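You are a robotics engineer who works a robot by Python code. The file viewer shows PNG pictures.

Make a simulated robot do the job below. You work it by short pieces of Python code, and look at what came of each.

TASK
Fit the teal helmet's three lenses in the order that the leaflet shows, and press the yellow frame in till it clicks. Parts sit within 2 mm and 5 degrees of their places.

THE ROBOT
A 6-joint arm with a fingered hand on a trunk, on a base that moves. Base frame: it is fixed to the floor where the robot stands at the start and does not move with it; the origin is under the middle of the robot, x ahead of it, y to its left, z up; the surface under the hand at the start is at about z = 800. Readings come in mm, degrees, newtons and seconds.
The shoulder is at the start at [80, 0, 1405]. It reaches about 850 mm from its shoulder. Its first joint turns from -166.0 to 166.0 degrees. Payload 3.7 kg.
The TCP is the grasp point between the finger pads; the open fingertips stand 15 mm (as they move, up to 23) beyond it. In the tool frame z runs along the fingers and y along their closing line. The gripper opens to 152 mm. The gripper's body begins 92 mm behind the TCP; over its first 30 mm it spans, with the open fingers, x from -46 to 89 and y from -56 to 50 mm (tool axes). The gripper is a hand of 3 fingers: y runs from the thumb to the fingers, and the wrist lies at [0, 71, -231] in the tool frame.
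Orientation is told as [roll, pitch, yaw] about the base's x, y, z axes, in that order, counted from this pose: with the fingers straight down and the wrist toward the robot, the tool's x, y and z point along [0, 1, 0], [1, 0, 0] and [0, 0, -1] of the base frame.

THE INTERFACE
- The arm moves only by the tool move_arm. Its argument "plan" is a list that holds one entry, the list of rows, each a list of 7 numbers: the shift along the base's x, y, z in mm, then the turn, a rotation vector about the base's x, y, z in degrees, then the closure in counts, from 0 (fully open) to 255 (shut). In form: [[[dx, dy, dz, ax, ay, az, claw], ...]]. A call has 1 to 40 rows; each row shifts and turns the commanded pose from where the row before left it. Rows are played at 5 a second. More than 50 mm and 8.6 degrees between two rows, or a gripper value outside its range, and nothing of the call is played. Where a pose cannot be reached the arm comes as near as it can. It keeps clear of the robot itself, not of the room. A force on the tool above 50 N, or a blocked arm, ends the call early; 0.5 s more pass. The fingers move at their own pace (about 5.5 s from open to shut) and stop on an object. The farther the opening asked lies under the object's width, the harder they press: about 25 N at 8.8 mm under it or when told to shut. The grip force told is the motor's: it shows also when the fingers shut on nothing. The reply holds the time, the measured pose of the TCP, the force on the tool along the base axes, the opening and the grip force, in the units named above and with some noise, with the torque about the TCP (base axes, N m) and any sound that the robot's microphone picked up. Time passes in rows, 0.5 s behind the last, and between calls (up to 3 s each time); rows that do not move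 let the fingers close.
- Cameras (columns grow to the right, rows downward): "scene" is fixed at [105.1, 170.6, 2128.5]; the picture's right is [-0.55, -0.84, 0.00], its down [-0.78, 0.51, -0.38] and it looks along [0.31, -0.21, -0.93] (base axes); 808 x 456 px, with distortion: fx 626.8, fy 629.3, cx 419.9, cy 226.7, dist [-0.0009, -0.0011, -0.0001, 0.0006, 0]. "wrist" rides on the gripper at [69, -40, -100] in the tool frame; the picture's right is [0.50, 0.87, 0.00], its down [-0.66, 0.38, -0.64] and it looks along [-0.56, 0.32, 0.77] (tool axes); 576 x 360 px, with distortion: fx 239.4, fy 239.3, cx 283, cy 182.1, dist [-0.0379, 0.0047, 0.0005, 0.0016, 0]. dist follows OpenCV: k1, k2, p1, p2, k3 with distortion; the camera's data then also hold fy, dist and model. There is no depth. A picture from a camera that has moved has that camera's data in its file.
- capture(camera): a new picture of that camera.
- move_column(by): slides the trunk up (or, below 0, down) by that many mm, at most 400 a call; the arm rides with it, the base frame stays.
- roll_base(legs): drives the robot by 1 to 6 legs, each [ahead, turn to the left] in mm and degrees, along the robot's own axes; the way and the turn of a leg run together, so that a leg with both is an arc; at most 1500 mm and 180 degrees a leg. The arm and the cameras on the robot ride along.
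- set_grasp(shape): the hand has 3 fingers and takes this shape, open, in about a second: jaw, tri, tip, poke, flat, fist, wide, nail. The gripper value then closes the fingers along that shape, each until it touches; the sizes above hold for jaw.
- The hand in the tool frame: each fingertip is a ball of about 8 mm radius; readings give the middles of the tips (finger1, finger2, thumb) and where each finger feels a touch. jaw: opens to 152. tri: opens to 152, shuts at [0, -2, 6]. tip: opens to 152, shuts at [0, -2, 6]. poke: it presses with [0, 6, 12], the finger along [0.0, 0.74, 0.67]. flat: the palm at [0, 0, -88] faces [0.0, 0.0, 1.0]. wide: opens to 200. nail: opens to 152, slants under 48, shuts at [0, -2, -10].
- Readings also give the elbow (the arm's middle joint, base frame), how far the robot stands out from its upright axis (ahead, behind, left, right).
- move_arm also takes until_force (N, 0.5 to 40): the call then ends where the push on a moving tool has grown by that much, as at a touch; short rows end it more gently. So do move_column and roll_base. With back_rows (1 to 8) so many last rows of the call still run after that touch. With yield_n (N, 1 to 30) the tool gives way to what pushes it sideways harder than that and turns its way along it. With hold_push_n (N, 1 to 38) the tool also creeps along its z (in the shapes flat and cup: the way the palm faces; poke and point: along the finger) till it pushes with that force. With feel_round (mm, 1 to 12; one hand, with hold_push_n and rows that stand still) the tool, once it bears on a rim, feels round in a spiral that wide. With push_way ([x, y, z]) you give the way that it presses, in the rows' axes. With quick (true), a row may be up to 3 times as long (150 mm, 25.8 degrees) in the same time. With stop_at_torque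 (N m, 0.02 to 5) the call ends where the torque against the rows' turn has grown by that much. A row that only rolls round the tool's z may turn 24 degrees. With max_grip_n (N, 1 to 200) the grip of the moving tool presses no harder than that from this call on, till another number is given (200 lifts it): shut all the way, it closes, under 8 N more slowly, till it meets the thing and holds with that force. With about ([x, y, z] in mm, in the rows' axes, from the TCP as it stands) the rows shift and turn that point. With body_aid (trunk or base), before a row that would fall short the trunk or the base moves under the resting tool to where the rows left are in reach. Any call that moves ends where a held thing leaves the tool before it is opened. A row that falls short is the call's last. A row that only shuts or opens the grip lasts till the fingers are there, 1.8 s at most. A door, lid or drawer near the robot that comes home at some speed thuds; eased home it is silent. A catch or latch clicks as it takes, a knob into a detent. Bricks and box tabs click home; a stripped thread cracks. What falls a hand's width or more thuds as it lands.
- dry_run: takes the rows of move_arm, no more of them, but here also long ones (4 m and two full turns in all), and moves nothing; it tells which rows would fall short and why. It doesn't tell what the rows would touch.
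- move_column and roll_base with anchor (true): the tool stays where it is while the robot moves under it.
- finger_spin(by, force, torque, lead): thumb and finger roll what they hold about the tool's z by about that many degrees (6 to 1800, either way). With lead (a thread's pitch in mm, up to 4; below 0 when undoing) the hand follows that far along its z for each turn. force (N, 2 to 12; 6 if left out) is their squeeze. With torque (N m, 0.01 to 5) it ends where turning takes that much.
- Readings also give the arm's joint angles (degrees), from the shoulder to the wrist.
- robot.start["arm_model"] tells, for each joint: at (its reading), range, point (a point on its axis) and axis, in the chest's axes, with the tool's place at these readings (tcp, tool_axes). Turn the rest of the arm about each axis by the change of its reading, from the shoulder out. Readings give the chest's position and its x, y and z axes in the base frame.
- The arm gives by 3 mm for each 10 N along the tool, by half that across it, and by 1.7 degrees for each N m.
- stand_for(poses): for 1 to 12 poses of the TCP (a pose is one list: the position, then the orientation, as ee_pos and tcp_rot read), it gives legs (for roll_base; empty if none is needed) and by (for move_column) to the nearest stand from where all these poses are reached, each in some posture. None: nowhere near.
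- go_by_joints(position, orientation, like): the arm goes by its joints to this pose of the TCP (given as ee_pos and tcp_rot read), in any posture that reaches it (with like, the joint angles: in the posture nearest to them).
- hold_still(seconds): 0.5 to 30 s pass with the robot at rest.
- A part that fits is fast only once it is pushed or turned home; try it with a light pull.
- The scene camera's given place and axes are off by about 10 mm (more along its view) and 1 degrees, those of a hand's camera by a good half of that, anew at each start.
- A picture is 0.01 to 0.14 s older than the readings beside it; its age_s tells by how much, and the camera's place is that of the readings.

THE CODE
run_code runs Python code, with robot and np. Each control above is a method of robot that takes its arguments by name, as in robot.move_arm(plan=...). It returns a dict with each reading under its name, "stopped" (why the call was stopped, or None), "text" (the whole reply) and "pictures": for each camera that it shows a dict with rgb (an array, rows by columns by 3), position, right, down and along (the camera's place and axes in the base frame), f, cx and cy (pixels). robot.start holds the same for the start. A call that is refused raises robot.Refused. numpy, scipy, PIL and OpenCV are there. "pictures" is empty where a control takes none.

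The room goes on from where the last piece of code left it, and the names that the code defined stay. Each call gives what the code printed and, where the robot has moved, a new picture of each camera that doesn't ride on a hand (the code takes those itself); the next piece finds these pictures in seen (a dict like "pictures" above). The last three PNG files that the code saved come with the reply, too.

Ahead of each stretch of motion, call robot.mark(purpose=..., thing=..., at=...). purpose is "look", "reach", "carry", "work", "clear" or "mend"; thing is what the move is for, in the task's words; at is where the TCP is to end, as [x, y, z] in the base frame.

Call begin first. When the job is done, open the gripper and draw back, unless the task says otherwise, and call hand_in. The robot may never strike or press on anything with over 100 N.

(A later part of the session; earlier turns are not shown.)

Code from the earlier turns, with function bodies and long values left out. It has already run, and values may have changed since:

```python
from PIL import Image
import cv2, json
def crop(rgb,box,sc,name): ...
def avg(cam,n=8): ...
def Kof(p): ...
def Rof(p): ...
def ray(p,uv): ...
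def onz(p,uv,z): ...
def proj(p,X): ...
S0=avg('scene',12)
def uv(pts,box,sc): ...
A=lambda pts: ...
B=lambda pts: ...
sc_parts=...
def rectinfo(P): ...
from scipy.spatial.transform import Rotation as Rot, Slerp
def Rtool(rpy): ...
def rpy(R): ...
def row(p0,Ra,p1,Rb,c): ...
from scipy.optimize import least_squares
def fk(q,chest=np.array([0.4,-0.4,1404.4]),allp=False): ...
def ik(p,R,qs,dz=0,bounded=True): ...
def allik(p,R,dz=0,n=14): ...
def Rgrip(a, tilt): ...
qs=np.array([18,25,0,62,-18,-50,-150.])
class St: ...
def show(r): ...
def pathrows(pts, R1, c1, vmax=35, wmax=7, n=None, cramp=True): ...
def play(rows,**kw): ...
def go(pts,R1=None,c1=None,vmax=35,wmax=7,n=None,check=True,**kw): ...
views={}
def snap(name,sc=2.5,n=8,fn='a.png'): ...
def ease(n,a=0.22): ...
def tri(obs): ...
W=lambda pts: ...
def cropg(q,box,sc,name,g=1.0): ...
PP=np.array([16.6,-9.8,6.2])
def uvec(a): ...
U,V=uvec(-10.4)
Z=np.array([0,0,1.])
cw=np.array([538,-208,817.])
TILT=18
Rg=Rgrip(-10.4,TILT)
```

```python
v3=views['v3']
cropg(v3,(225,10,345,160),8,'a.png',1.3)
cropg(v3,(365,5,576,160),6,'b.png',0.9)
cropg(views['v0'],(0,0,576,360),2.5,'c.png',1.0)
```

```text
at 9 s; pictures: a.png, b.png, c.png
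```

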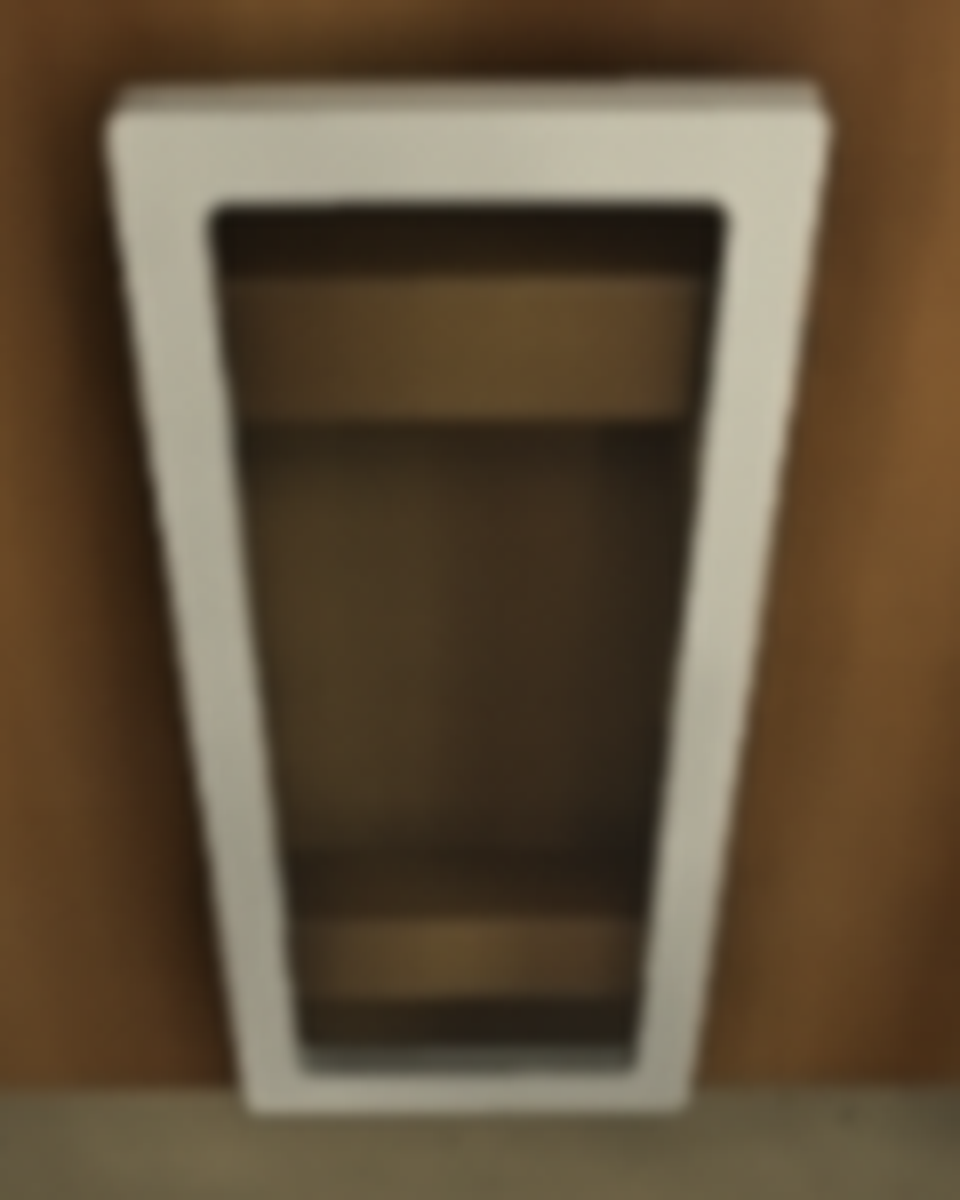

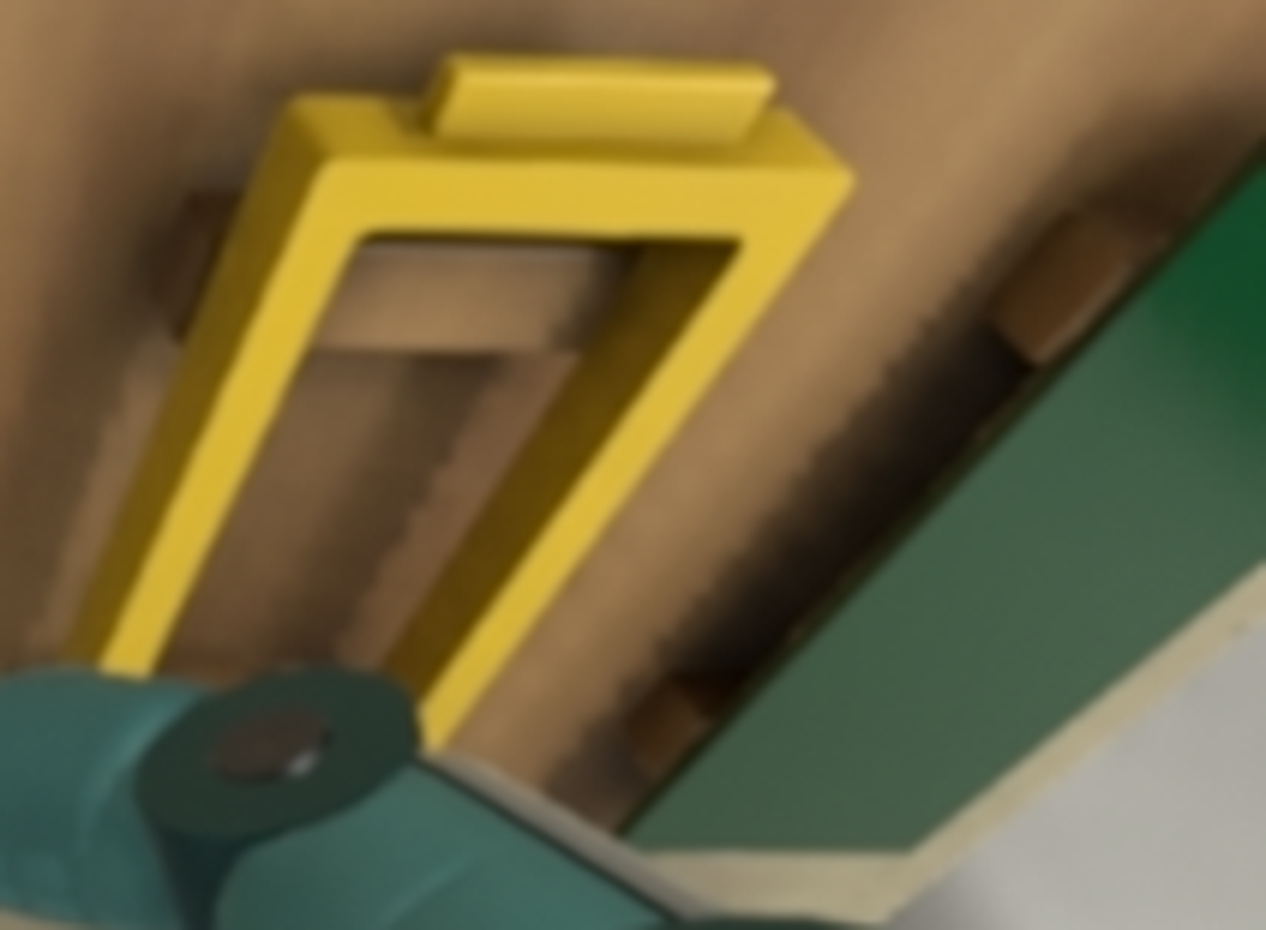

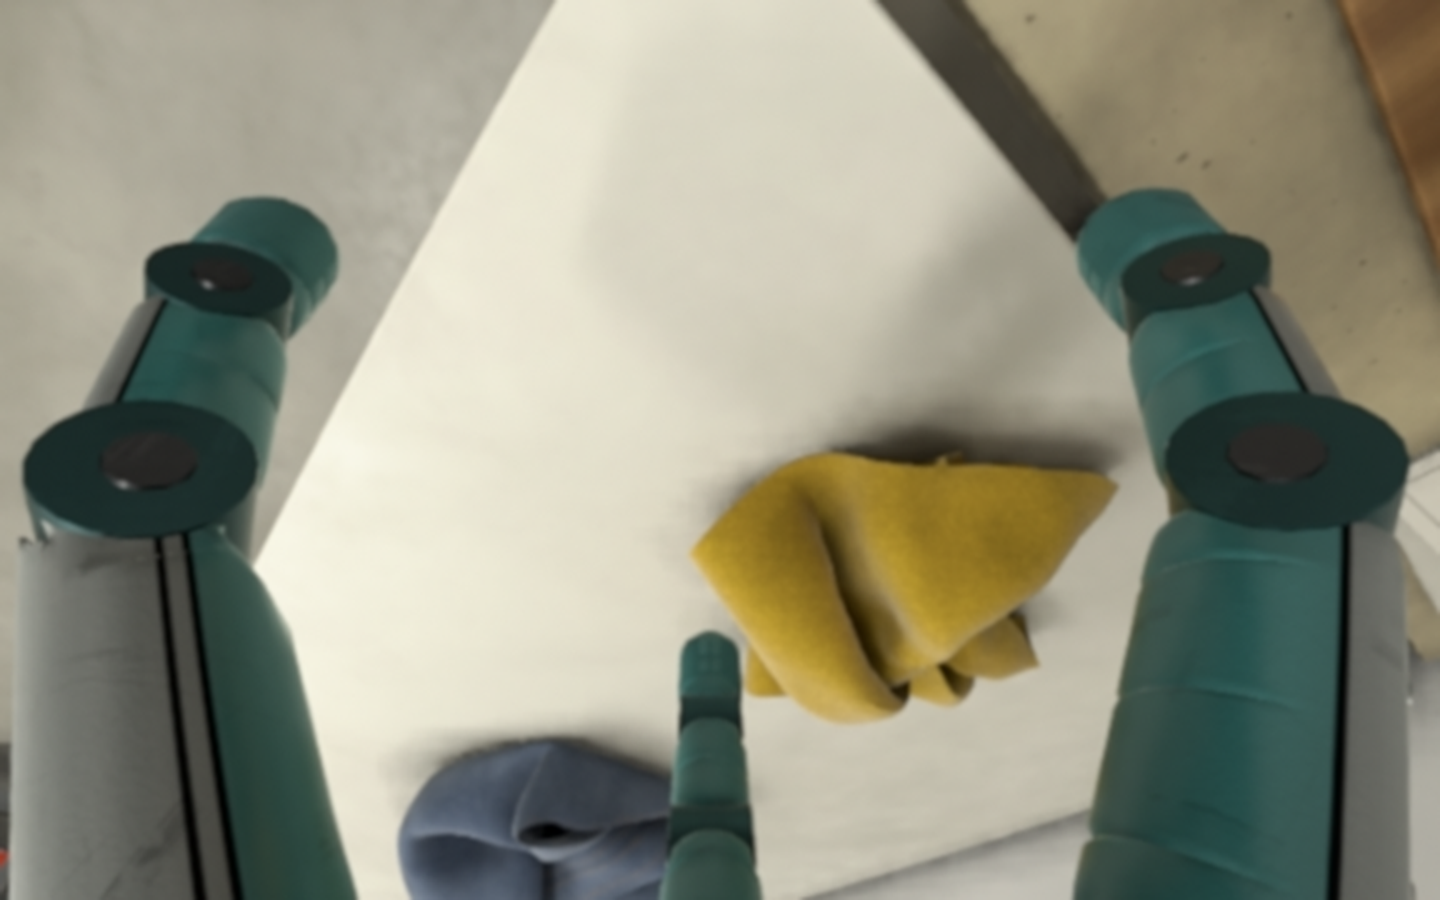

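```python
from scipy.ndimage import map_coordinates, gaussian_filter1d
views['S0']=S0
def edgepts(q,a,b,half=3.0,n=None,gam=1.0,ch=None,sign=0):
    a=np.array(a,float);b=np.array(b,float);d=b-a;L=np.linalg.norm(d);d/=L;nn=np.array([-d[1],d[0]])
    n=n or int(np.clip(L/5,3,12)); im=255*(q['rgbf']/255)**gam; out=[]
    ss=np.arange(-half-2,half+2.01,0.1); wdt=min(3,L/n/2)
    for t in (np.arange(n)+.5)/n:
        c=a+d*L*t
        P=c[None,None]+ss[:,None,None]*nn+np.linspace(-wdt,wdt,5)[None,:,None]*d
        pr=np.stack([map_coordinates(im[...,k],[P[...,1],P[...,0]],order=1,mode='nearest').mean(1) for k in range(3)],1)
        g=gaussian_filter1d(pr,5,axis=0,order=1)
        g=np.linalg.norm(g,axis=1) if ch is None else (np.abs(g@ch) if sign==0 else sign*(g@ch))
        m=np.abs(ss)<=half; i=np.argmax(np.where(m,g,-1e9))
        lo=i;hi=i
        while lo>0 and g[lo-1]>0.6*g[i] and g[lo-1]<=g[lo]*1.02: lo-=1
        while hi<len(g)-1 and g[hi+1]>0.6*g[i] and g[hi+1]<=g[hi]*1.02: hi+=1
        ww=g[lo:hi+1]-0.6*g[i]+1e-9; out.append(c+nn*(ss[lo:hi+1]@ww/ww.sum()))
    return np.array(out)
M_t=np.array([69.2,-40,-100.]); 
_r=np.array([0.5003,0.8658,0.]);_a=np.array([-0.5567,0.3214,0.766]);_r/=np.linalg.norm(_r);_a-=_r*(_a@_r);_a/=np.linalg.norm(_a)
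M_R=np.array([_r,np.cross(_a,_r),_a])   # rows: cam axes in tool
par={};pri={}
def addp(k,v,sg): par[k]=np.array(v,float);pri[k]=(np.array(v,float),np.array(sg,float)*np.ones(len(v)))
addp('mount',np.zeros(6),[4,4,4,.6,.6,.6]);addp('S',np.zeros(6),[12,12,20,1.2,1.2,1.2])
def regview(nm,usecmd=True):
    v=views[nm];Rr=Rtool(v['read']['tcp_rot']);pr_=np.array(v['read']['ee_pos'])
    Rc=Rot.from_matrix(Rof(v).T@M_R).as_matrix();pc=v['position']-Rr@M_t
    wc=2. if usecmd else 0.
    v['tp']=(wc*v['cmd'][0]+pr_+0.6*pc)/(1.6+wc); v['tR']=Rot.from_matrix([v['cmd'][1],Rr,Rc]).mean([wc,1,.6]).as_matrix()
    print(nm,'read-cmd',pr_-v['cmd'][0],'cam-cmd',pc-v['cmd'][0])
    addp('d'+nm,np.zeros(6),[.3,.3,.3,.07,.07,.07])
def toolpose(nm,P):
    v=views[nm];d=P['d'+nm]; return v['tp']+d[:3],Rot.from_rotvec(d[3:],degrees=True).as_matrix()@v['tR']
def cam(nm,P):
    v=views[nm]
    if nm[0]=='S':
        d=P['S'];return v['position']+d[:3],Rot.from_matrix(Rof(v)).as_matrix()@Rot.from_rotvec(d[3:],degrees=True).as_matrix().T
    p,R=toolpose(nm,P);m=P['mount']
    return p+R@(M_t+m[:3]),M_R@Rot.from_rotvec(m[3:],degrees=True).as_matrix().T@R.T
def camd(nm):
    o,R=cam(nm,par);q=dict(views[nm]);q.update(position=o,right=R[0],down=R[1],along=R[2]);return q
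def loc(o,u,v,dz=0):
    U_,V_=uvec(o[3]);return o[:3]+u*U_+v*V_+dz*Z
def rectedge(name,side,dims=None,inset=None,dz=None):
    def f(P):
        o=P[name];Wd,Ln=P[dims or name+'_d'][:2];i=inset(P) if inset else 0;z=dz(P) if dz else 0
        a,b=Wd/2-i,Ln/2-i
        e={'+u':((a,-b),(a,b)),'-u':((-a,-b),(-a,b)),'+v':((-a,b),(a,b)),'-v':((-a,-b),(a,-b))}[side]
        return loc(o,*e[0],z),loc(o,*e[1],z)
    return f
obs=[];pobs=[]
def norm(nm,pts):
    v=views[nm];n=cv2.undistortPoints(np.array(pts,float).reshape(-1,1,2),Kof(v),np.array(v['dist'])).reshape(-1,2);return np.c_[n,np.ones(len(n))]
def E(nm,f,a,b,tag='',sg=0.25,**kw):
    pts=edgepts(views[nm],a,b,**kw);obs.append(dict(v=nm,f=f,pts=pts,n=norm(nm,pts),tag=tag,sg=sg*np.sqrt(len(pts)/2)))
def eres(o,P,cams):
    c,R=cams[o['v']];a,b=o['f'](P);l=np.cross(R@(a-c),R@(b-c));l/=np.linalg.norm(l[:2]);return o['n']@l*views[o['v']]['f']
def pres(o,P,cams):
    c,R=cams[o['v']];x=R@(o['f'](P)-c);return (x[:2]/x[2]-o['n'][0,:2])*views[o['v']]['f']
def Pt(nm,f,uv_,sg=0.5,tag=''): pobs.append(dict(v=nm,f=f,n=norm(nm,uv_),sg=sg,tag=tag))
def solve(keys=None,verbose=True,only=None):
    keys=keys or list(par);x0=np.concatenate([par[k] for k in keys]);cut=np.cumsum([len(par[k]) for k in keys])[:-1]
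    O=[o for o in obs if only is None or o['v'] in only];PO=[o for o in pobs if only is None or o['v'] in only]
    vs={o['v'] for o in O+PO}
    def un(x): P=dict(par);P.update(zip(keys,np.split(x,cut)));return P
    def f(x):
        P=un(x);cams={n:cam(n,P) for n in vs}
        return np.concatenate([eres(o,P,cams)/o['sg'] for o in O]+[pres(o,P,cams)/o['sg'] for o in PO]+[(P[k]-pri[k][0])/pri[k][1] for k in keys])
    r=least_squares(f,x0,loss='soft_l1',f_scale=1.5,x_scale='jac',max_nfev=40);par.update(un(r.x))
    sd=np.split(np.sqrt(np.diag(np.linalg.inv(r.jac.T@r.jac))),cut)
    if verbose:
        with np.printoptions(precision=2):
            for k,e in zip(keys,sd): print(k,par[k],'+-',e)
            cams={n:cam(n,par) for n in vs}
            for o in O:
                e=eres(o,par,cams)
                if np.abs(e).mean()>0.3: print('  res',o['v'],o['tag'],e)
            for o in PO: print('  pt',o['v'],o['tag'],pres(o,par,cams))
for nm in('v0','v1','v2','v3'): regview(nm)
big=[30,30,30,5]
addp('white',[538,-208,818,-10.4],big);addp('blue',[633,-227,817,-11],big);addp('yellow',[441,-190,824,-10],big);addp('green',[343,-173,818,-10],big)
for k in('white','blue','yellow','green'): addp(k+'_d',[50,107],5)
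addp('pocket',[536,55,947,-10.4],big);addp('pocket_d',[58,115,3,14.5],5)
addp('board',[488,-198,804,-10.4],big);addp('board_d',[372,135],10)
addp('th',[2.5,8,7,2],3)  # white thickness, frame height, rim width, green thickness
RE=rectedge
def Ew(nm,name,side,a,b,sc=2.5,box=(0,0),inset=None,dz=None,**kw): E(nm,RE(name,side,inset=inset,dz=dz),uv(a,box,sc),uv(b,box,sc),name+side,**kw)
# v1
for name,l,r_,f_ in (('blue',([434,15],[466,170]),([549,15],[561,115]),([480,183],[560,183])),('white',([654,10],[663,172]),([775,10],[768,172]),([673,184],[758,183])),('yellow',None,([1009,10],[970,175]),None),('green',([1105,10],[1060,168]),([1217,10],[1156,168]),([1066,179],[1141,180]))):
    if l:Ew('v1',name,'+u',*l,half=2)
    if r_:Ew('v1',name,'-u',*r_,half=2)
    if f_:Ew('v1',name,'+v',*f_,half=2)
for name,l,r_,f_ in (('blue',([360,15],[418,218]),([505,15],[526,150]),([432,230],[530,229])),('white',([642,10],[654,218]),([794,10],[782,218]),([665,230],[771,228])),('yellow',None,([1094,10],[1030,222]),None),('green',([1213,10],[1137,214]),([1357,10],[1250,214]),([1143,225],[1234,226]))):
    if l:Ew('v2',name,'+u',*l,half=2)
    if r_:Ew('v2',name,'-u',*r_,half=2)
    if f_:Ew('v2',name,'+v',*f_,half=2)
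k8=dict(sc=8,box=(225,10))
Ew('v3','white','+u',[108,150],[242,1080],**k8);Ew('v3','white','-u',[828,150],[695,1070],**k8);Ew('v3','white','+v',[275,1113],[665,1112],half=1.5,**k8)
Ew('v3','white','-v',[150,84],[790,79],half=1.2,dz=lambda P:-P['th'][0],**k8);Ew('v3','white','-v',[150,112],[790,107],half=1.0,**k8)
rim=lambda P:P['th'][2]
Ew('v3','white','+u',[212,240],[297,1030],inset=rim,half=2,**k8);Ew('v3','white','-u',[727,240],[640,1030],inset=rim,half=2,**k8);Ew('v3','white','-v',[240,205],[700,203],inset=rim,**k8)
Ew('v3','blue','+u',[186,85],[340,330]);Ew('v3','blue','-v',[195,68],[375,61]);Ew('v3','blue','-u',[432,172],[476,285])
k6=dict(sc=6,box=(365,5))
Ew('v3','yellow','-u',[840,205],[455,730],**k6);Ew('v3','yellow','+u',[312,190],[108,650],**k6);Ew('v3','yellow','-v',[430,157],[760,167],half=1.5,**k6)
Ew('v3','yellow','-v',[310,95],[400,96],dz=lambda P:-P['th'][1],**k6);Ew('v3','yellow','+u',[165,380],[70,630],dz=lambda P:-P['th'][1],**k6)
Ew('v2','yellow','+v',[903,235],[916,235],half=2);Ew('v2','yellow','+v',[1000,235],[1020,235],half=2)
Ew('v3','green','-u',[940,830],[1240,585],**k6);Ew('v3','green','+v',[680,851],[890,851],**k6)
# pocket
kp1=dict(sc=12,box=(280,210));kp2=dict(sc=12,box=(285,265));low=lambda P:-P['pocket_d'][3];wall=lambda P:P['pocket_d'][2]
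Ew('v1','pocket','+v',[270,855],[665,851],half=2,**kp1);Ew('v1','pocket','-v',[300,205],[795,203],dz=low,half=2,**kp1);Ew('v1','pocket','-u',[832,320],[785,510],half=1.5,**kp1);Ew('v1','pocket','-v',[320,290],[800,288],half=1.2,**kp1)
Ew('v2','pocket','+v',[280,773],[700,770],half=2,**kp2);Ew('v2','pocket','-v',[300,150],[890,142],dz=low,half=2,**kp2);Ew('v2','pocket','-u',[947,300],[875,475],half=1.5,**kp2);Ew('v2','pocket','-v',[310,282],[900,272],half=1.2,**kp2)
Ew('v2','pocket','+v',[290,648],[620,645],half=2,inset=wall,dz=low,**kp2);Ew('v2','pocket','+u',[268,660],[257,745],half=1.5,inset=wall,**kp2);Ew('v1','pocket','+u',[255,330],[245,520],half=1.5,sg=.6,ch=np.array([1,-.5,-.5]),**kp1)
# board
Ew('v1','board','+v',[480,207],[1130,204],half=2,sg=.5);Ew('v2','board','+v',[430,254],[880,251],half=2,sg=.5);Ew('v1','board','+u',[415,10],[459,195],half=2,sg=.5);Ew('v2','board','+u',[340,10],[411,240],half=2,sg=.5);Ew('v3','board','+u',[128,10],[170,65],half=2,sg=.5)
Ew('v3','board','+v',[550,366],[625,366],half=2,sg=.5);Ew('v3','board','+v',[790,365],[870,365],half=2,sg=.5)
# scene
for k in('blue','white','green','board'):
    c=sc_parts[k]
    for side,(i,j) in {'+u':(0,1),'-v':(1,2),'-u':(2,3),'+v':(3,0)}.items():
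        E('S0',RE(k,side),c[i]*.9+c[j]*.1,c[i]*.1+c[j]*.9,k+side,half=1.5,sg=.4)
for i,(a,b) in enumerate(((1,1),(1,-1),(-1,-1),(-1,1))):
    for k in('pocket','yellow'): Pt('S0',lambda P,a=a,b=b,k=k:loc(P[k],a*P[k+'_d'][0]/2,b*P[k+'_d'][1]/2),sc_parts[k][i],sg=.8,tag=k)
import time;t=time.time();solve();print(time.time()-t)
```

```text
v0 read-cmd [0. 0. 0.] cam-cmd [-1.4  0.8 -0.4]
v1 read-cmd [0.3 0.7 0.6] cam-cmd [-0.3  0.8 -0.7]
v2 read-cmd [ 0.2 -0.4  0.5] cam-cmd [0.3 1.3 1.7]
v3 read-cmd [ 0.3  0.2 -0.1] cam-cmd [ 1.4  0.6 -0.3]
mount [-0.    0.52  3.79 -0.09  0.49  0.69] +- [2.63 3.42 2.31 0.17 0.16 0.36]
S [ 3.83 -1.93 -0.02 -0.71  0.68 -0.7 ] +- [7.22 8.23 8.   0.35 0.29 0.35]
dv0 [ 0.  0.  0. -0.  0.  0.] +- [0.3  0.3  0.3  0.07 0.07 0.07]
dv1 [-0.22 -0.03  0.02 -0.01 -0.01 -0.01] +- [0.28 0.26 0.27 0.06 0.06 0.06]
dv2 [-0.02 -0.01 -0.03 -0.02  0.02 -0.04] +- [0.23 0.26 0.26 0.06 0.06 0.06]
dv3 [ 0.24  0.04  0.02  0.03 -0.01  0.04] +- [0.29 0.3  0.29 0.07 0.06 0.07]
white [ 537.64 -208.69  804.14  -10.86] +- [3.72 2.16 1.66 0.38]
blue [ 635.54 -227.97  802.47  -10.56] +- [3.76 2.4  1.93 0.42]
yellow [ 439.15 -190.01  812.45  -10.86] +- [3.78 2.05 1.86 0.41]
green [ 341.3  -171.6   803.53  -10.76] +- [3.92 2.14 1.76 0.46]
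white_d [ 51.71 108.55] +- [0.3  0.61]
blue_d [ 51.84 108.53] +- [0.35 0.68]
yellow_d [ 51.56 108.3 ] +- [0.33 0.62]
green_d [ 51.28 107.13] +- [0.35 1.04]
pocket [540.35  63.65 937.22 -10.4 ] +- [4.13 1.84 1.84 0.52]
pocket_d [ 61.12 116.84   5.79  12.31] +- [0.67 0.98 0.66 0.22]
board [ 488.17 -198.95  786.11  -10.73] +- [3.82 2.12 1.75 0.39]
board_d [381.16 140.77] +- [2.   1.12]
th [ 3.86 11.95  6.65  2.  ] +- [0.28 0.28 0.09 3.  ]
  res v3 blue+u [ 0.29  0.44  0.82  0.85  0.43  0.31  0.22 -0.12 -0.09  0.31  0.29  0.76]
  res v3 blue-u [-0.49 -0.45 -0.44 -0.43 -0.33 -0.34 -0.34 -0.33 -0.26]
  res v1 pocket-u [ 0.32  0.18 -0.58]
  res v2 pocket-u [-0.75  0.19  0.1 ]
  res v1 pocket+u [0.55 0.44 0.76]
  res v1 board+v [-0.14  0.27 -1.13  0.63  0.7  -0.45  0.16  0.52 -1.43 -1.84 -0.54  0.09]
  res v2 board+v [-0.89 -0.73 -1.04 -1.85 -1.4   0.42  0.58  0.62  0.61  1.66 -1.16  0.65]
  res v3 board+u [ 0.28  0.26  0.23 -0.47 -0.69]
  res S0 blue+u [ 1.75  1.6  -0.08 -0.13 -0.1  -0.16 -0.18]
  res S0 board+v [ 0.01 -0.08  1.46  0.17  0.23  0.63 -0.29 -0.01  0.1   0.12  1.65  0.05]
  pt S0 pocket [-0.28 -0.04]
  pt S0 yellow [-0.33 -0.1 ]
  pt S0 pocket [-0.32 -0.55]
  pt S0 yellow [0.02 0.14]
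  pt S0 pocket [0.1  0.13]
  pt S0 yellow [-0.08  0.19]
  pt S0 pocket [0.33 0.23]
  pt S0 yellow [-0.43 -0.44]
4.91470742225647
at 9 s; pictures: none, as the robot has not moved
```

```python
def draw(nm,box,sc,polys,fn,g=0.8,cols=None):
    q=camd(nm);a=(255*(np.clip(q['rgbf'],0,255)/255)**g).astype(np.uint8)
    im=Image.fromarray(a).crop(box);im=np.array(im.resize((int(im.width*sc),int(im.height*sc)),Image.BICUBIC))
    for i,Pl in enumerate(polys):
        Pl=np.array(Pl);Pl=np.concatenate([np.linspace(Pl[j],Pl[j+1],8) for j in range(len(Pl)-1)])
        x=(proj(q,Pl)+.5-box[:2])*sc
        cv2.polylines(im,[np.round(x*8).astype(np.int32)],False,cols[i] if cols else (255,0,0),1,cv2.LINE_AA,3)
    if fn: Image.fromarray(im).save(fn)
    return im
def ballring(nm,c,R=8):
    o=cam(nm,par)[0];d=c-o;D=np.linalg.norm(d);d/=D;e1=np.cross(d,[1,.3,0]);e1/=np.linalg.norm(e1);e2=np.cross(d,e1)
    t=np.linspace(0,2*np.pi,37);rr=R*np.sqrt(1-(R/D)**2);return c-d*R*R/D+rr*(np.outer(np.cos(t),e1)+np.outer(np.sin(t),e2))
def tips(nm):
    p,R=toolpose(nm,par);return [p+R@np.array(t) for t in views[nm]['read']['fingertips']]
im=[draw(nm,(40,60,530,300),3,[ballring(nm,c) for c in tips(nm)],None) for nm in('v0','v2')]
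Image.fromarray(np.vstack(im)).save('a.png')
def ortho(nm,z,x0,x1,y0,y1,res):
    q=camd(nm);xs=np.arange(x1,x0,-res);ys=np.arange(y1,y0,-res);X,Y=np.meshgrid(xs,ys,indexing='ij')
    Pw=np.c_[X.ravel(),Y.ravel(),np.full(X.size,z)];Xc=(Pw-q['position'])@Rof(q).T
    n=Xc[:,:2]/Xc[:,2:];r2=(n**2).sum(1);k1,k2,p1,p2,_=q['dist'];f=1+k1*r2+k2*r2*r2
    x=n[:,0]*f+2*p1*n[:,0]*n[:,1]+p2*(r2+2*n[:,0]**2);y=n[:,1]*f+p1*(r2+2*n[:,1]**2)+2*p2*n[:,0]*n[:,1]
    return cv2.remap(q['rgbf'].astype(np.float32),(x*q['f']+q['cx']).reshape(X.shape).astype(np.float32),(y*q['fy']+q['cy']).reshape(X.shape).astype(np.float32),cv2.INTER_CUBIC).clip(0,255)
Image.fromarray(np.hstack([np.clip((ortho(n,783,380,700,-380,-240,.33)-60)*2,0,255) for n in('v0','S0')]).astype(np.uint8)).save('b.png')
```

```text
at 9 s; pictures: a.png, b.png
```

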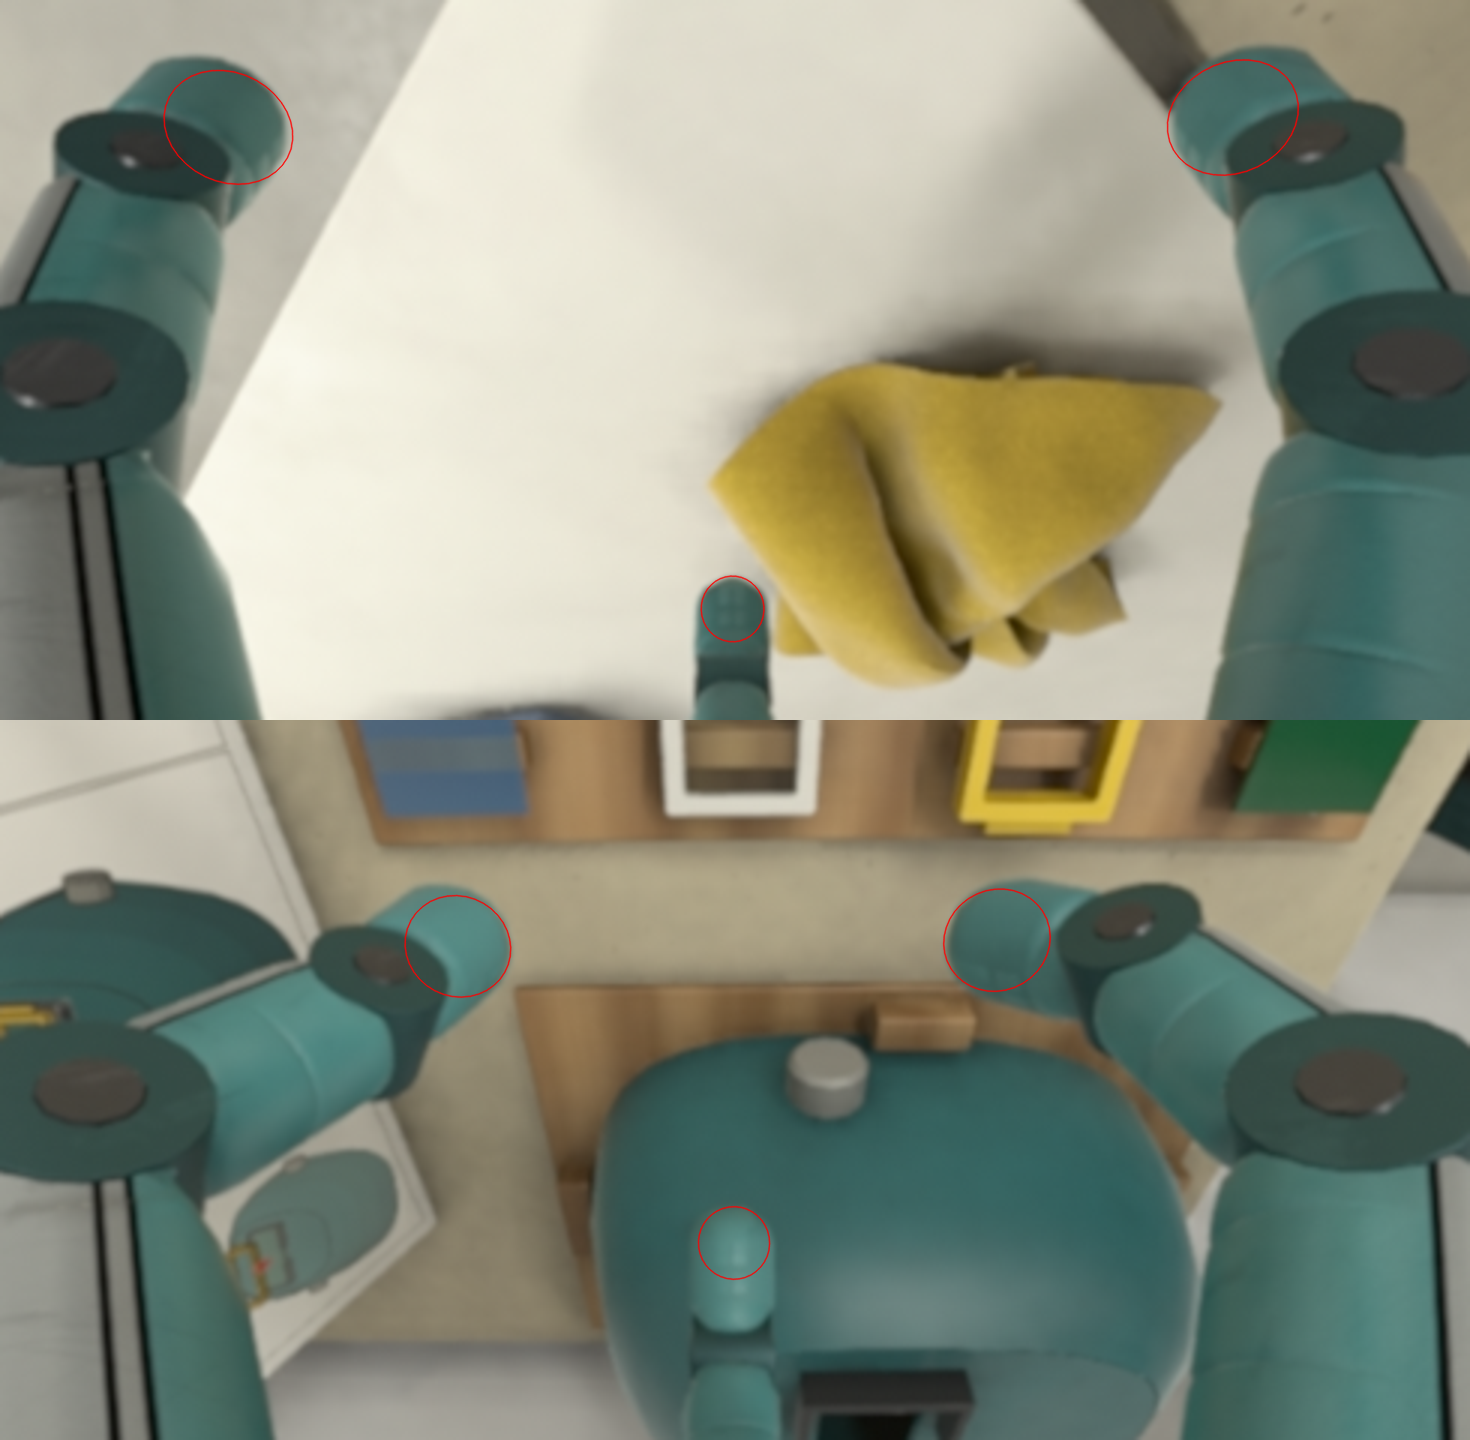

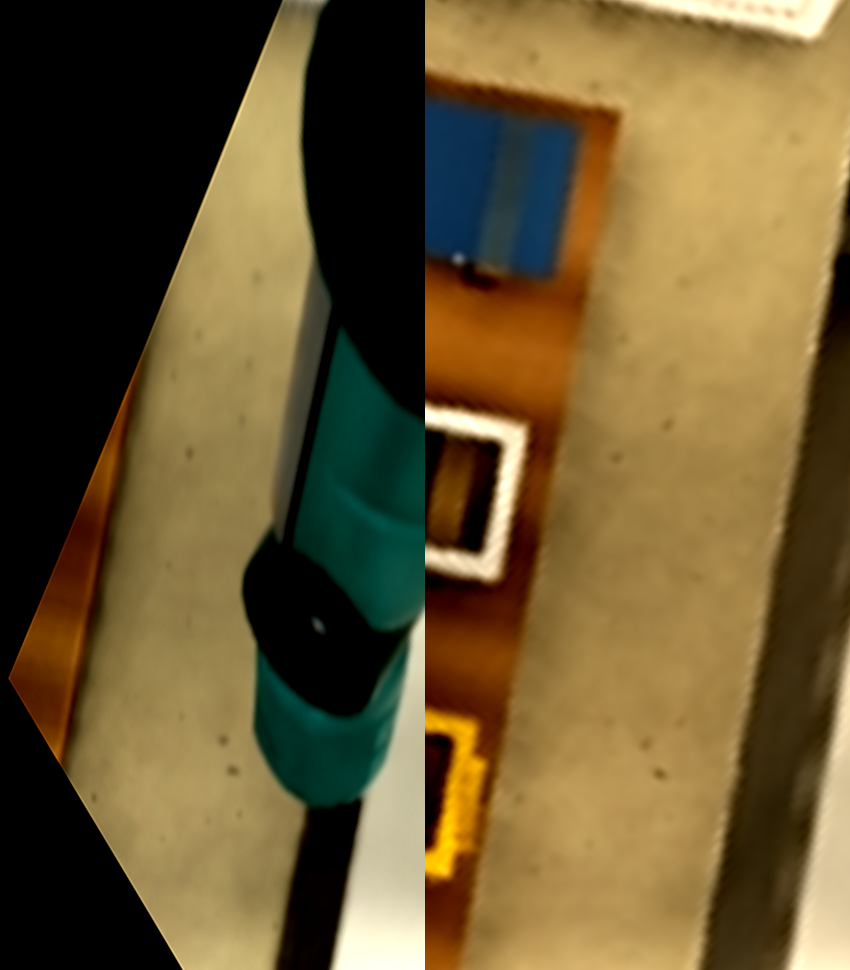

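```python
from scipy.ndimage import gaussian_filter
def darkspot(nm,u,rad=2):
    g=views[nm]['rgbf'].mean(2);d=gaussian_filter(g,.7)-gaussian_filter(g,3)
    xs=np.arange(-rad,rad+.01,.1);X,Y=np.meshgrid(u[0]+xs,u[1]+xs);m=map_coordinates(d,[Y,X],order=3);i=np.argmin(m);return np.array([X.ravel()[i],Y.ravel()[i]])
o2w=lambda a:np.array([700-a[1]*.33,-240-(a[0]%425)*.33,783])
addp('tz',[781],10)
sp=[({'v0':(222,740),'S0':(645,744)}),({'v0':(232,770),'S0':(659,774)}),({'v0':(189,453),'S0':(616,457)}),({'v0':(94,797),'S0':(517,799)}),({'v0':(242,421),'S0':(667,425)}),({'S0':(592,86),'v3':W([153,98])}),({'S0':(532,57),'v3':W([186,203]),'v2':W([292,68])})]
for i,d in enumerate(sp):
    addp('sp%d'%i,o2w(d['S0'])[:2],20)
    for nm,a in d.items():
        u=proj(camd(nm),o2w(a))[0] if nm in('v0','S0') else a
        Pt(nm,lambda P,i=i:np.r_[P['sp%d'%i],P['tz']],darkspot(nm,u,1.2),sg=.35,tag='sp%d'%i)
Ew('v0','board','-v',[1348,10],[1436,228],half=2,sg=.6)
for nm,offs in (('v0',[(2.3,-3),(0,.7),(-2.5,-3)]),('v2',[(2,-1.5),(0,.5),(-.7,-2)])):
    for j,(c,of) in enumerate(zip(tips(nm),offs)):
        Pt(nm,lambda P,nm=nm,j=j:toolpose(nm,P)[0]+toolpose(nm,P)[1]@np.array(views[nm]['read']['fingertips'][j]),proj(camd(nm),c)[0]+of,sg=1.8,tag='tip')
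solve()
```

```text
mount [-1.34  0.84  4.34 -0.07  0.6   0.49] +- [0.54 0.51 0.6  0.12 0.13 0.18]
S [ 6.74 -6.29  2.32 -0.61  0.91 -0.28] +- [6.12 8.24 5.14 0.34 0.27 0.19]
dv0 [ 0.    0.08 -0.03  0.01  0.01  0.01] +- [0.3  0.3  0.3  0.07 0.07 0.07]
dv1 [-0.21  0.03  0.02 -0.   -0.02 -0.  ] +- [0.27 0.26 0.26 0.06 0.06 0.05]
dv2 [-0.06 -0.04  0.01 -0.02  0.01 -0.04] +- [0.23 0.23 0.21 0.06 0.05 0.05]
dv3 [ 0.27 -0.08  0.01  0.03  0.    0.03] +- [0.25 0.26 0.26 0.07 0.06 0.06]
white [ 537.89 -207.84  803.95  -10.68] +- [0.39 0.47 0.74 0.22]
blue [ 635.81 -226.72  802.1   -10.27] +- [0.59 0.69 0.9  0.27]
yellow [ 439.52 -189.6   812.43  -10.7 ] +- [0.45 0.44 0.88 0.27]
green [ 341.58 -171.88  803.36  -10.62] +- [0.58 0.57 0.87 0.33]
white_d [ 51.66 108.25] +- [0.19 0.36]
blue_d [ 51.81 108.18] +- [0.25 0.43]
yellow_d [ 51.44 108.  ] +- [0.23 0.39]
green_d [ 51.23 107.63] +- [0.25 0.91]
pocket [539.74  64.5  936.3  -10.19] +- [0.9  1.24 0.86 0.44]
pocket_d [ 61.14 116.45   5.75  12.33] +- [0.61 0.8  0.65 0.21]
board [ 488.31 -198.06  786.15  -10.46] +- [0.62 0.49 0.84 0.22]
board_d [380.75 139.66] +- [1.21 0.76]
th [ 3.89 11.95  6.64  2.  ] +- [0.28 0.28 0.09 3.  ]
tz [782.5] +- [0.95]
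sp0 [ 455.78 -313.63] +- [0.68 0.5 ]
sp1 [ 445.8  -316.79] +- [0.64 0.48]
sp2 [ 550.45 -302.22] +- [0.9  0.71]
sp3 [ 436.84 -271.12] +- [0.63 0.47]
sp4 [ 561.08 -319.42] +- [0.97 0.74]
sp5 [ 680.45 -273.97] +- [1.06 0.87]
sp6 [ 700.72 -244.21] +- [1.04 0.93]
  res v3 blue+u [ 0.38  0.53  0.91  0.94  0.52  0.39  0.3  -0.04 -0.01  0.4   0.37  0.84]
  res v3 blue-u [-0.48 -0.43 -0.42 -0.41 -0.3  -0.3  -0.3  -0.29 -0.21]
  res v1 pocket-u [ 0.3   0.18 -0.58]
  res v2 pocket-u [-0.76  0.2   0.12]
  res v1 pocket+u [0.53 0.42 0.75]
  res v1 board+v [-0.03  0.35 -1.08  0.65  0.69 -0.5   0.09  0.42 -1.57 -2.01 -0.74 -0.14]
  res v2 board+v [-0.69 -0.56 -0.89 -1.72 -1.29  0.5   0.64  0.66  0.62  1.64 -1.2   0.59]
  res v3 board+u [ 0.29  0.27  0.23 -0.46 -0.68]
  res v3 board+v [0.45 0.44 0.4  0.4  0.43 0.43]
  res S0 blue+u [ 1.7   1.57 -0.11 -0.15 -0.11 -0.17 -0.17]
  res S0 blue-v [-0.5  -0.43 -0.45]
  res S0 blue+v [-0.48 -0.69 -0.54]
  res S0 board+v [-0.   -0.12  1.38  0.06  0.08  0.45 -0.51 -0.26 -0.18 -0.2   1.3  -0.33]
  pt S0 pocket [-0.16 -0.21]
  pt S0 yellow [-0.29 -0.23]
  pt S0 pocket [-0.38 -0.46]
  pt S0 yellow [0.01 0.24]
  pt S0 pocket [-0.06  0.28]
  pt S0 yellow [-0.21  0.31]
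  pt S0 pocket [0.36 0.11]
  pt S0 yellow [-0.51 -0.55]
  pt v0 sp0 [ 0.08 -0.08]
  pt S0 sp0 [ 0.45 -0.27]
  pt v0 sp1 [-0.02  0.  ]
  pt S0 sp1 [-0.06  0.01]
  pt v0 sp2 [-0.03 -0.04]
  pt S0 sp2 [-0.03 -0.07]
  pt v0 sp3 [0.07 0.06]
  pt S0 sp3 [0.13 0.2 ]
  pt v0 sp4 [ 0.04 -0.1 ]
  pt S0 sp4 [ 0.24 -0.26]
  pt S0 sp5 [-8.52  1.77]
  pt v3 sp5 [-0.06 -0.13]
  pt S0 sp6 [-14.02   0.11]
  pt v3 sp6 [-0.14  0.14]
  pt v2 sp6 [ 0.23 -0.33]
  pt v0 tip [-0.33  1.52]
  pt v0 tip [-0.31 -0.56]
  pt v0 tip [0.82 0.49]
  pt v2 tip [-0.87  0.24]
  pt v2 tip [-0.18 -0.65]
  pt v2 tip [-0.08  0.26]
at 9 s; pictures: none, as the robot has not moved
```

```python
pobs[:]=[o for o in pobs if not(o['v']=='S0' and o['tag'] in('sp5','sp6'))]
solve(verbose=False);print(par['white'],par['mount'])
PP=np.array([16.75,-9.7,6.0])
Rg=Rgrip(par['white'][3],TILT); g=par['white'][:3]+[0,0,-1.6]; tgt=g-Rg@PP
robot.mark(purpose='reach',thing='white-rimmed clear lens',at=[float(x) for x in tgt])
r=go([tgt+[0,0,25],tgt],Rg,134,vmax=10,until_force=6)
q=snap('v4')
```

```text
[ 538.1 -207.8  804.2  -10.7] [-1.3  0.9  4.5 -0.   0.5  0.5]
{'stopped': None, 'clock': 12.9, 'ee_pos': [541.6, -189.4, 814.0], 'tcp_rot': [-15.5, -8.9, 140.4], 'force': [-0.2, 0.6, -0.5], 'torque': [0.0, 0.02, 0.01], 'width': 72.4, 'finger_force': 0.1, 'fingertips': [[39.3, 21.7, 6.2], [-39.2, 22.7, 6.7], [0.2, -43.7, 6.7]]}
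{"joints allow a turn about the tool's z of": [90.0, 0.0]}
at 13 s; pictures: scene, a.png
```

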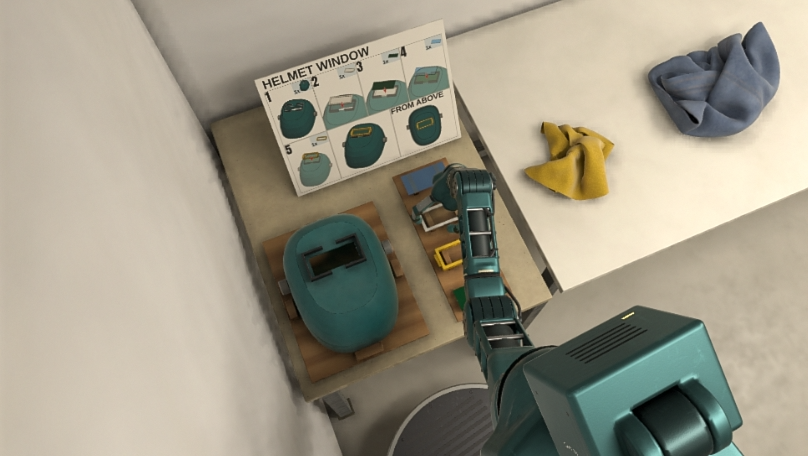

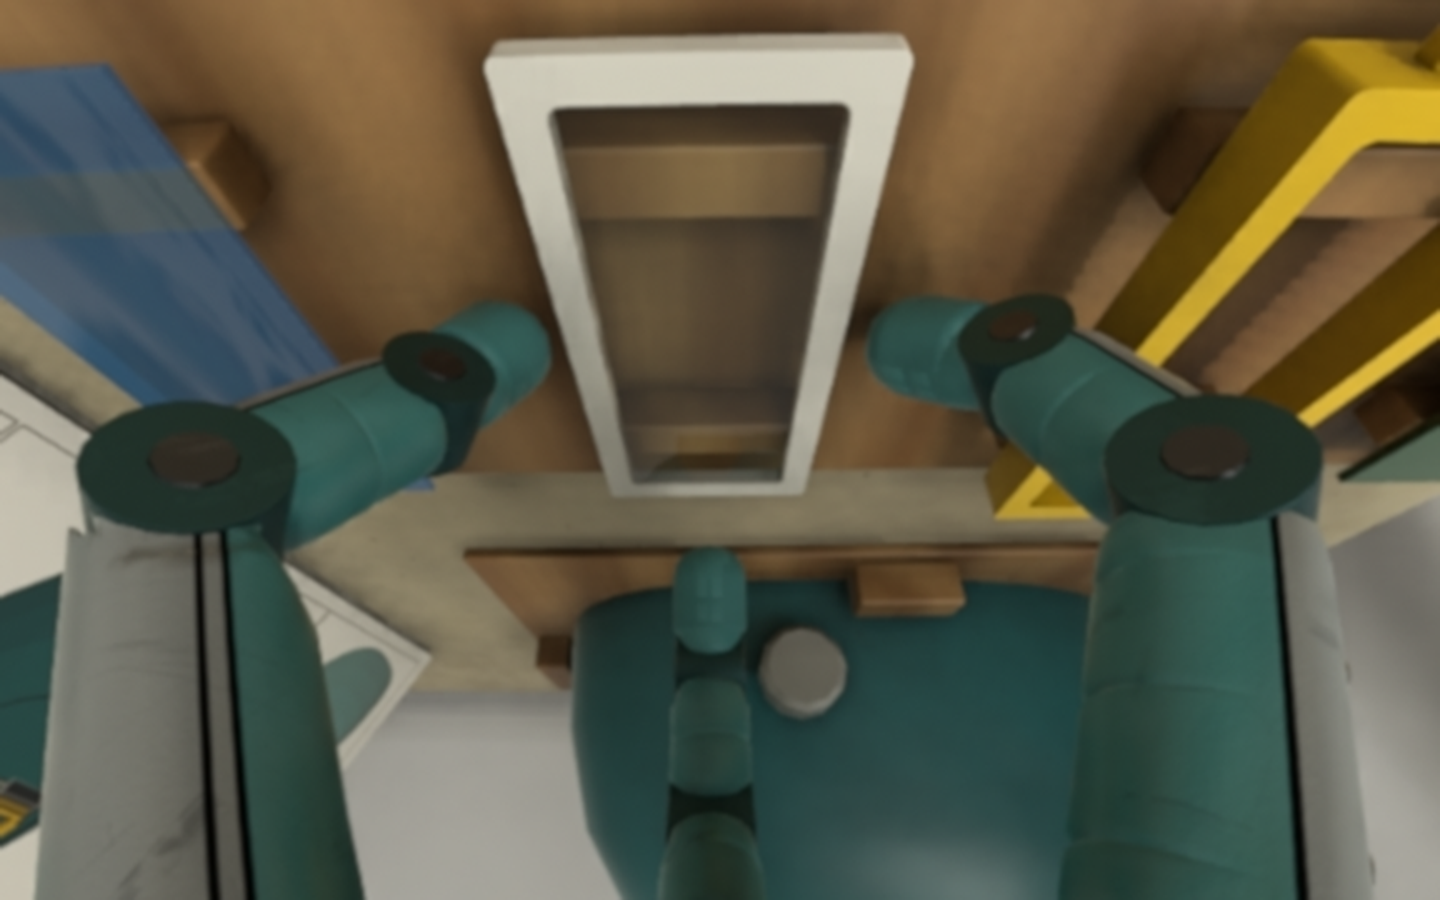

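```python
def Ea(nm,name,side,t0=.05,t1=.95,inset=None,dz=None,dims=None,**kw):
    f=RE(name,side,inset=inset,dz=dz,dims=dims);a,b=f(par);x=proj(camd(nm),[a+(b-a)*t0,a+(b-a)*t1]);E(nm,f,x[0],x[1],name+side,**kw)
regview('v4')
wth=lambda P:-P['th'][0]
for sd in('+u','-u','+v'): Ea('v4','white',sd,half=2)
Ea('v4','white','-v',half=2);Ea('v4','white','-v',dz=wth,half=2);Ea('v4','white','-v',inset=rim,half=2)
Ea('v4','yellow','+u',.03,.3);Ea('v4','yellow','+u',.15,.35,dz=lambda P:-P['th'][1]);Ea('v4','blue','-u',.25,.45);Ea('v4','blue','-v',.02,.2)
Ew('v4','green','+v',[1365,480],[1435,480],half=2)
solve()
p,R=toolpose('v4',par);U,V=uvec(par['white'][3])
print('pinch - lens',np.array([U,V,Z])@(p+R@PP-par['white'][:3]))
```

```text
v4 read-cmd [ 0.5  2.1 -0.3] cam-cmd [-1.5  1.8 -0.6]
mount [-1.1   1.06  4.31  0.01  0.49  0.55] +- [0.49 0.45 0.6  0.1  0.11 0.17]
S [ 5.36  0.14 -0.68 -0.85  0.79 -0.41] +- [6.02 7.86 4.87 0.33 0.26 0.18]
dv0 [-0.    0.07 -0.03  0.01  0.01  0.01] +- [0.29 0.3  0.3  0.07 0.07 0.07]
dv1 [-0.27  0.03  0.08  0.   -0.02  0.01] +- [0.28 0.25 0.26 0.06 0.06 0.05]
dv2 [ 0.01  0.03 -0.03 -0.01  0.02 -0.01] +- [0.22 0.23 0.21 0.06 0.05 0.05]
dv3 [ 0.48 -0.07 -0.27  0.05  0.05  0.09] +- [0.22 0.21 0.22 0.07 0.06 0.06]
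white [ 538.24 -207.72  803.85  -10.7 ] +- [0.36 0.43 0.62 0.2 ]
blue [ 636.74 -226.34  800.97  -10.44] +- [0.48 0.64 0.69 0.26]
yellow [ 439.87 -189.48  812.23  -10.72] +- [0.41 0.38 0.71 0.25]
green [ 342.04 -171.51  803.06  -10.59] +- [0.52 0.56 0.73 0.32]
white_d [ 51.58 108.37] +- [0.15 0.33]
blue_d [ 52.2  108.21] +- [0.2  0.38]
yellow_d [ 51.4  108.21] +- [0.18 0.36]
green_d [ 51.16 107.4 ] +- [0.23 0.89]
pocket [539.97  64.98 936.32 -10.13] +- [0.87 1.17 0.79 0.43]
pocket_d [ 61.18 116.77   5.71  12.34] +- [0.61 0.73 0.65 0.21]
board [ 488.86 -198.11  785.69  -10.52] +- [0.58 0.45 0.78 0.22]
board_d [380.99 140.51] +- [1.08 0.73]
th [ 4.12 11.87  6.4   2.  ] +- [0.14 0.12 0.06 3.  ]
tz [781.32] +- [0.88]
sp0 [ 456.36 -313.88] +- [0.65 0.49]
sp1 [ 446.36 -317.04] +- [0.62 0.47]
sp2 [ 551.17 -302.58] +- [0.87 0.68]
sp3 [ 437.37 -271.22] +- [0.6  0.46]
sp4 [ 561.82 -319.84] +- [0.93 0.71]
sp5 [ 681.82 -273.59] +- [0.95 0.83]
sp6 [ 702.17 -243.84] +- [0.91 0.88]
dv4 [-0.12 -0.07  0.25 -0.03 -0.04 -0.09] +- [0.24 0.22 0.29 0.06 0.07 0.08]
  res v1 blue+u [-0.45 -0.4  -0.45 -0.43 -0.37 -0.43 -0.36 -0.31 -0.35 -0.2  -0.15 -0.34]
  res v2 blue+u [-0.54 -0.52 -0.46 -0.48 -0.44 -0.38 -0.39 -0.3  -0.33 -0.07 -0.17 -0.23]
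  res v3 white+u [-0.61 -0.5  -0.76 -0.64 -0.54 -0.44 -0.53 -0.64 -0.67 -0.72 -0.53 -0.48]
  res v3 white-u [0.3  0.25 0.25 0.29 0.28 0.31 0.42 0.4  0.37 0.39 0.27 0.2 ]
  res v3 blue+u [0.68 0.8  1.17 1.18 0.74 0.6  0.49 0.13 0.15 0.53 0.49 0.94]
  res v1 pocket-u [ 0.31  0.2  -0.55]
  res v2 pocket-u [-0.79  0.18  0.11]
  res v1 pocket+u [0.53 0.44 0.77]
  res v1 board+v [-0.1   0.31 -1.11  0.64  0.7  -0.45  0.15  0.51 -1.46 -1.88 -0.59  0.04]
  res v2 board+v [-0.84 -0.69 -1.   -1.81 -1.36  0.45  0.6   0.64  0.62  1.66 -1.16  0.65]
  res v3 board+u [ 0.2   0.17  0.14 -0.55 -0.77]
  res S0 blue+u [ 1.64  1.51 -0.15 -0.18 -0.13 -0.17 -0.16]
  res S0 board+v [ 0.07 -0.04  1.48  0.18  0.22  0.61 -0.34 -0.08  0.02  0.02  1.54 -0.07]
  res v4 white-v [0.34 0.33 0.37 0.47 0.54 0.48 0.48 0.31 0.34 0.4  0.45 0.48]
  pt S0 pocket [-0.27 -0.13]
  pt S0 yellow [-0.27 -0.21]
  pt S0 pocket [-0.31 -0.56]
  pt S0 yellow [0.08 0.2 ]
  pt S0 pocket [0.13 0.16]
  pt S0 yellow [-0.1   0.23]
  pt S0 pocket [0.36 0.19]
  pt S0 yellow [-0.45 -0.57]
  pt v0 sp0 [ 0.08 -0.08]
  pt S0 sp0 [ 0.4  -0.26]
  pt v0 sp1 [-0.03  0.  ]
  pt S0 sp1 [-0.09  0.02]
  pt v0 sp2 [-0.06 -0.03]
  pt S0 sp2 [-0.13 -0.03]
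  pt v0 sp3 [0.06 0.07]
  pt S0 sp3 [0.1  0.24]
  pt v0 sp4 [ 0.01 -0.1 ]
  pt S0 sp4 [ 0.13 -0.22]
  pt v3 sp5 [ 0. -0.]
  pt v3 sp6 [-0.22 -0.05]
  pt v2 sp6 [0.29 0.1 ]
  pt v0 tip [-0.27  1.45]
  pt v0 tip [-0.23 -0.76]
  pt v0 tip [1.06 0.47]
  pt v2 tip [-0.93  0.18]
  pt v2 tip [-0.13 -0.82]
  pt v2 tip [-0.03  0.18]
pinch - lens [-0.6  0.7 -1.2]
at 13 s; pictures: none, as the robot has not moved
```

```python
r=play([[0,0,0,0,0,0,148],[0,0,0,0,0,0,160],[0,0,0,0,0,0,160]])
print(r['text'])
q=snap('v5')
```

```text
{'stopped': None, 'clock': 14.4, 'ee_pos': [541.2, -191.4, 814.5], 'tcp_rot': [-15.5, -8.8, 140.4], 'force': [0.2, -0.6, 1.1], 'torque': [-0.01, 0.07, -0.03], 'width': 54.9, 'finger_force': 2.3, 'fingertips': [[31.6, 17.9, 5.6], [-23.9, 13.7, 4.5], [-0.2, -36.8, 6.9]]}
{'mean force': [0.21, -0.06, 0.33], 'touch': [[28.3, 12.2, 6.7], None, [3.0, -32.0, 7.1]], "joints allow a turn about the tool's z of": [90.0, 0.0]}
clock: 14.4
ee_pos: [541.2, -191.4, 814.5]
tcp_rot: [-15.5, -8.8, 140.4]
force: [0.2, -0.6, 1.1]
mean force: [0.21, -0.06, 0.33]
torque: [-0.01, 0.07, -0.03]
width: 54.9
finger_force: 2.3
shape: jaw
fingertips: [[31.6, 17.9, 5.6], [-23.9, 13.7, 4.5], [-0.2, -36.8, 6.9]]
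touch: [[28.3, 12.2, 6.7], -, [3.0, -32.0, 7.1]]
joint angles: [28.7, 26.8, 0.0, 70.6, 6.5, -63.9, -163.5]
elbow: [242.9, -88.4, 1047.3]
joints allow a turn about the tool's z of: [90.0, 0.0]
trunk travel left (down, up): [-695.0, 145.0]
robot x, y, heading: [1.6, 2.1, 0.1]
stands out: [603.0, 268.0, 304.0, 331.0]
chest position: [-0.4, -0.2, 1334.8]
chest axes: [[1.0, 0.0, 0.0001], [0.0, 1.0, 0.0], [-0.0001, 0.0, 1.0]]
at 14 s; pictures: scene, a.png
```

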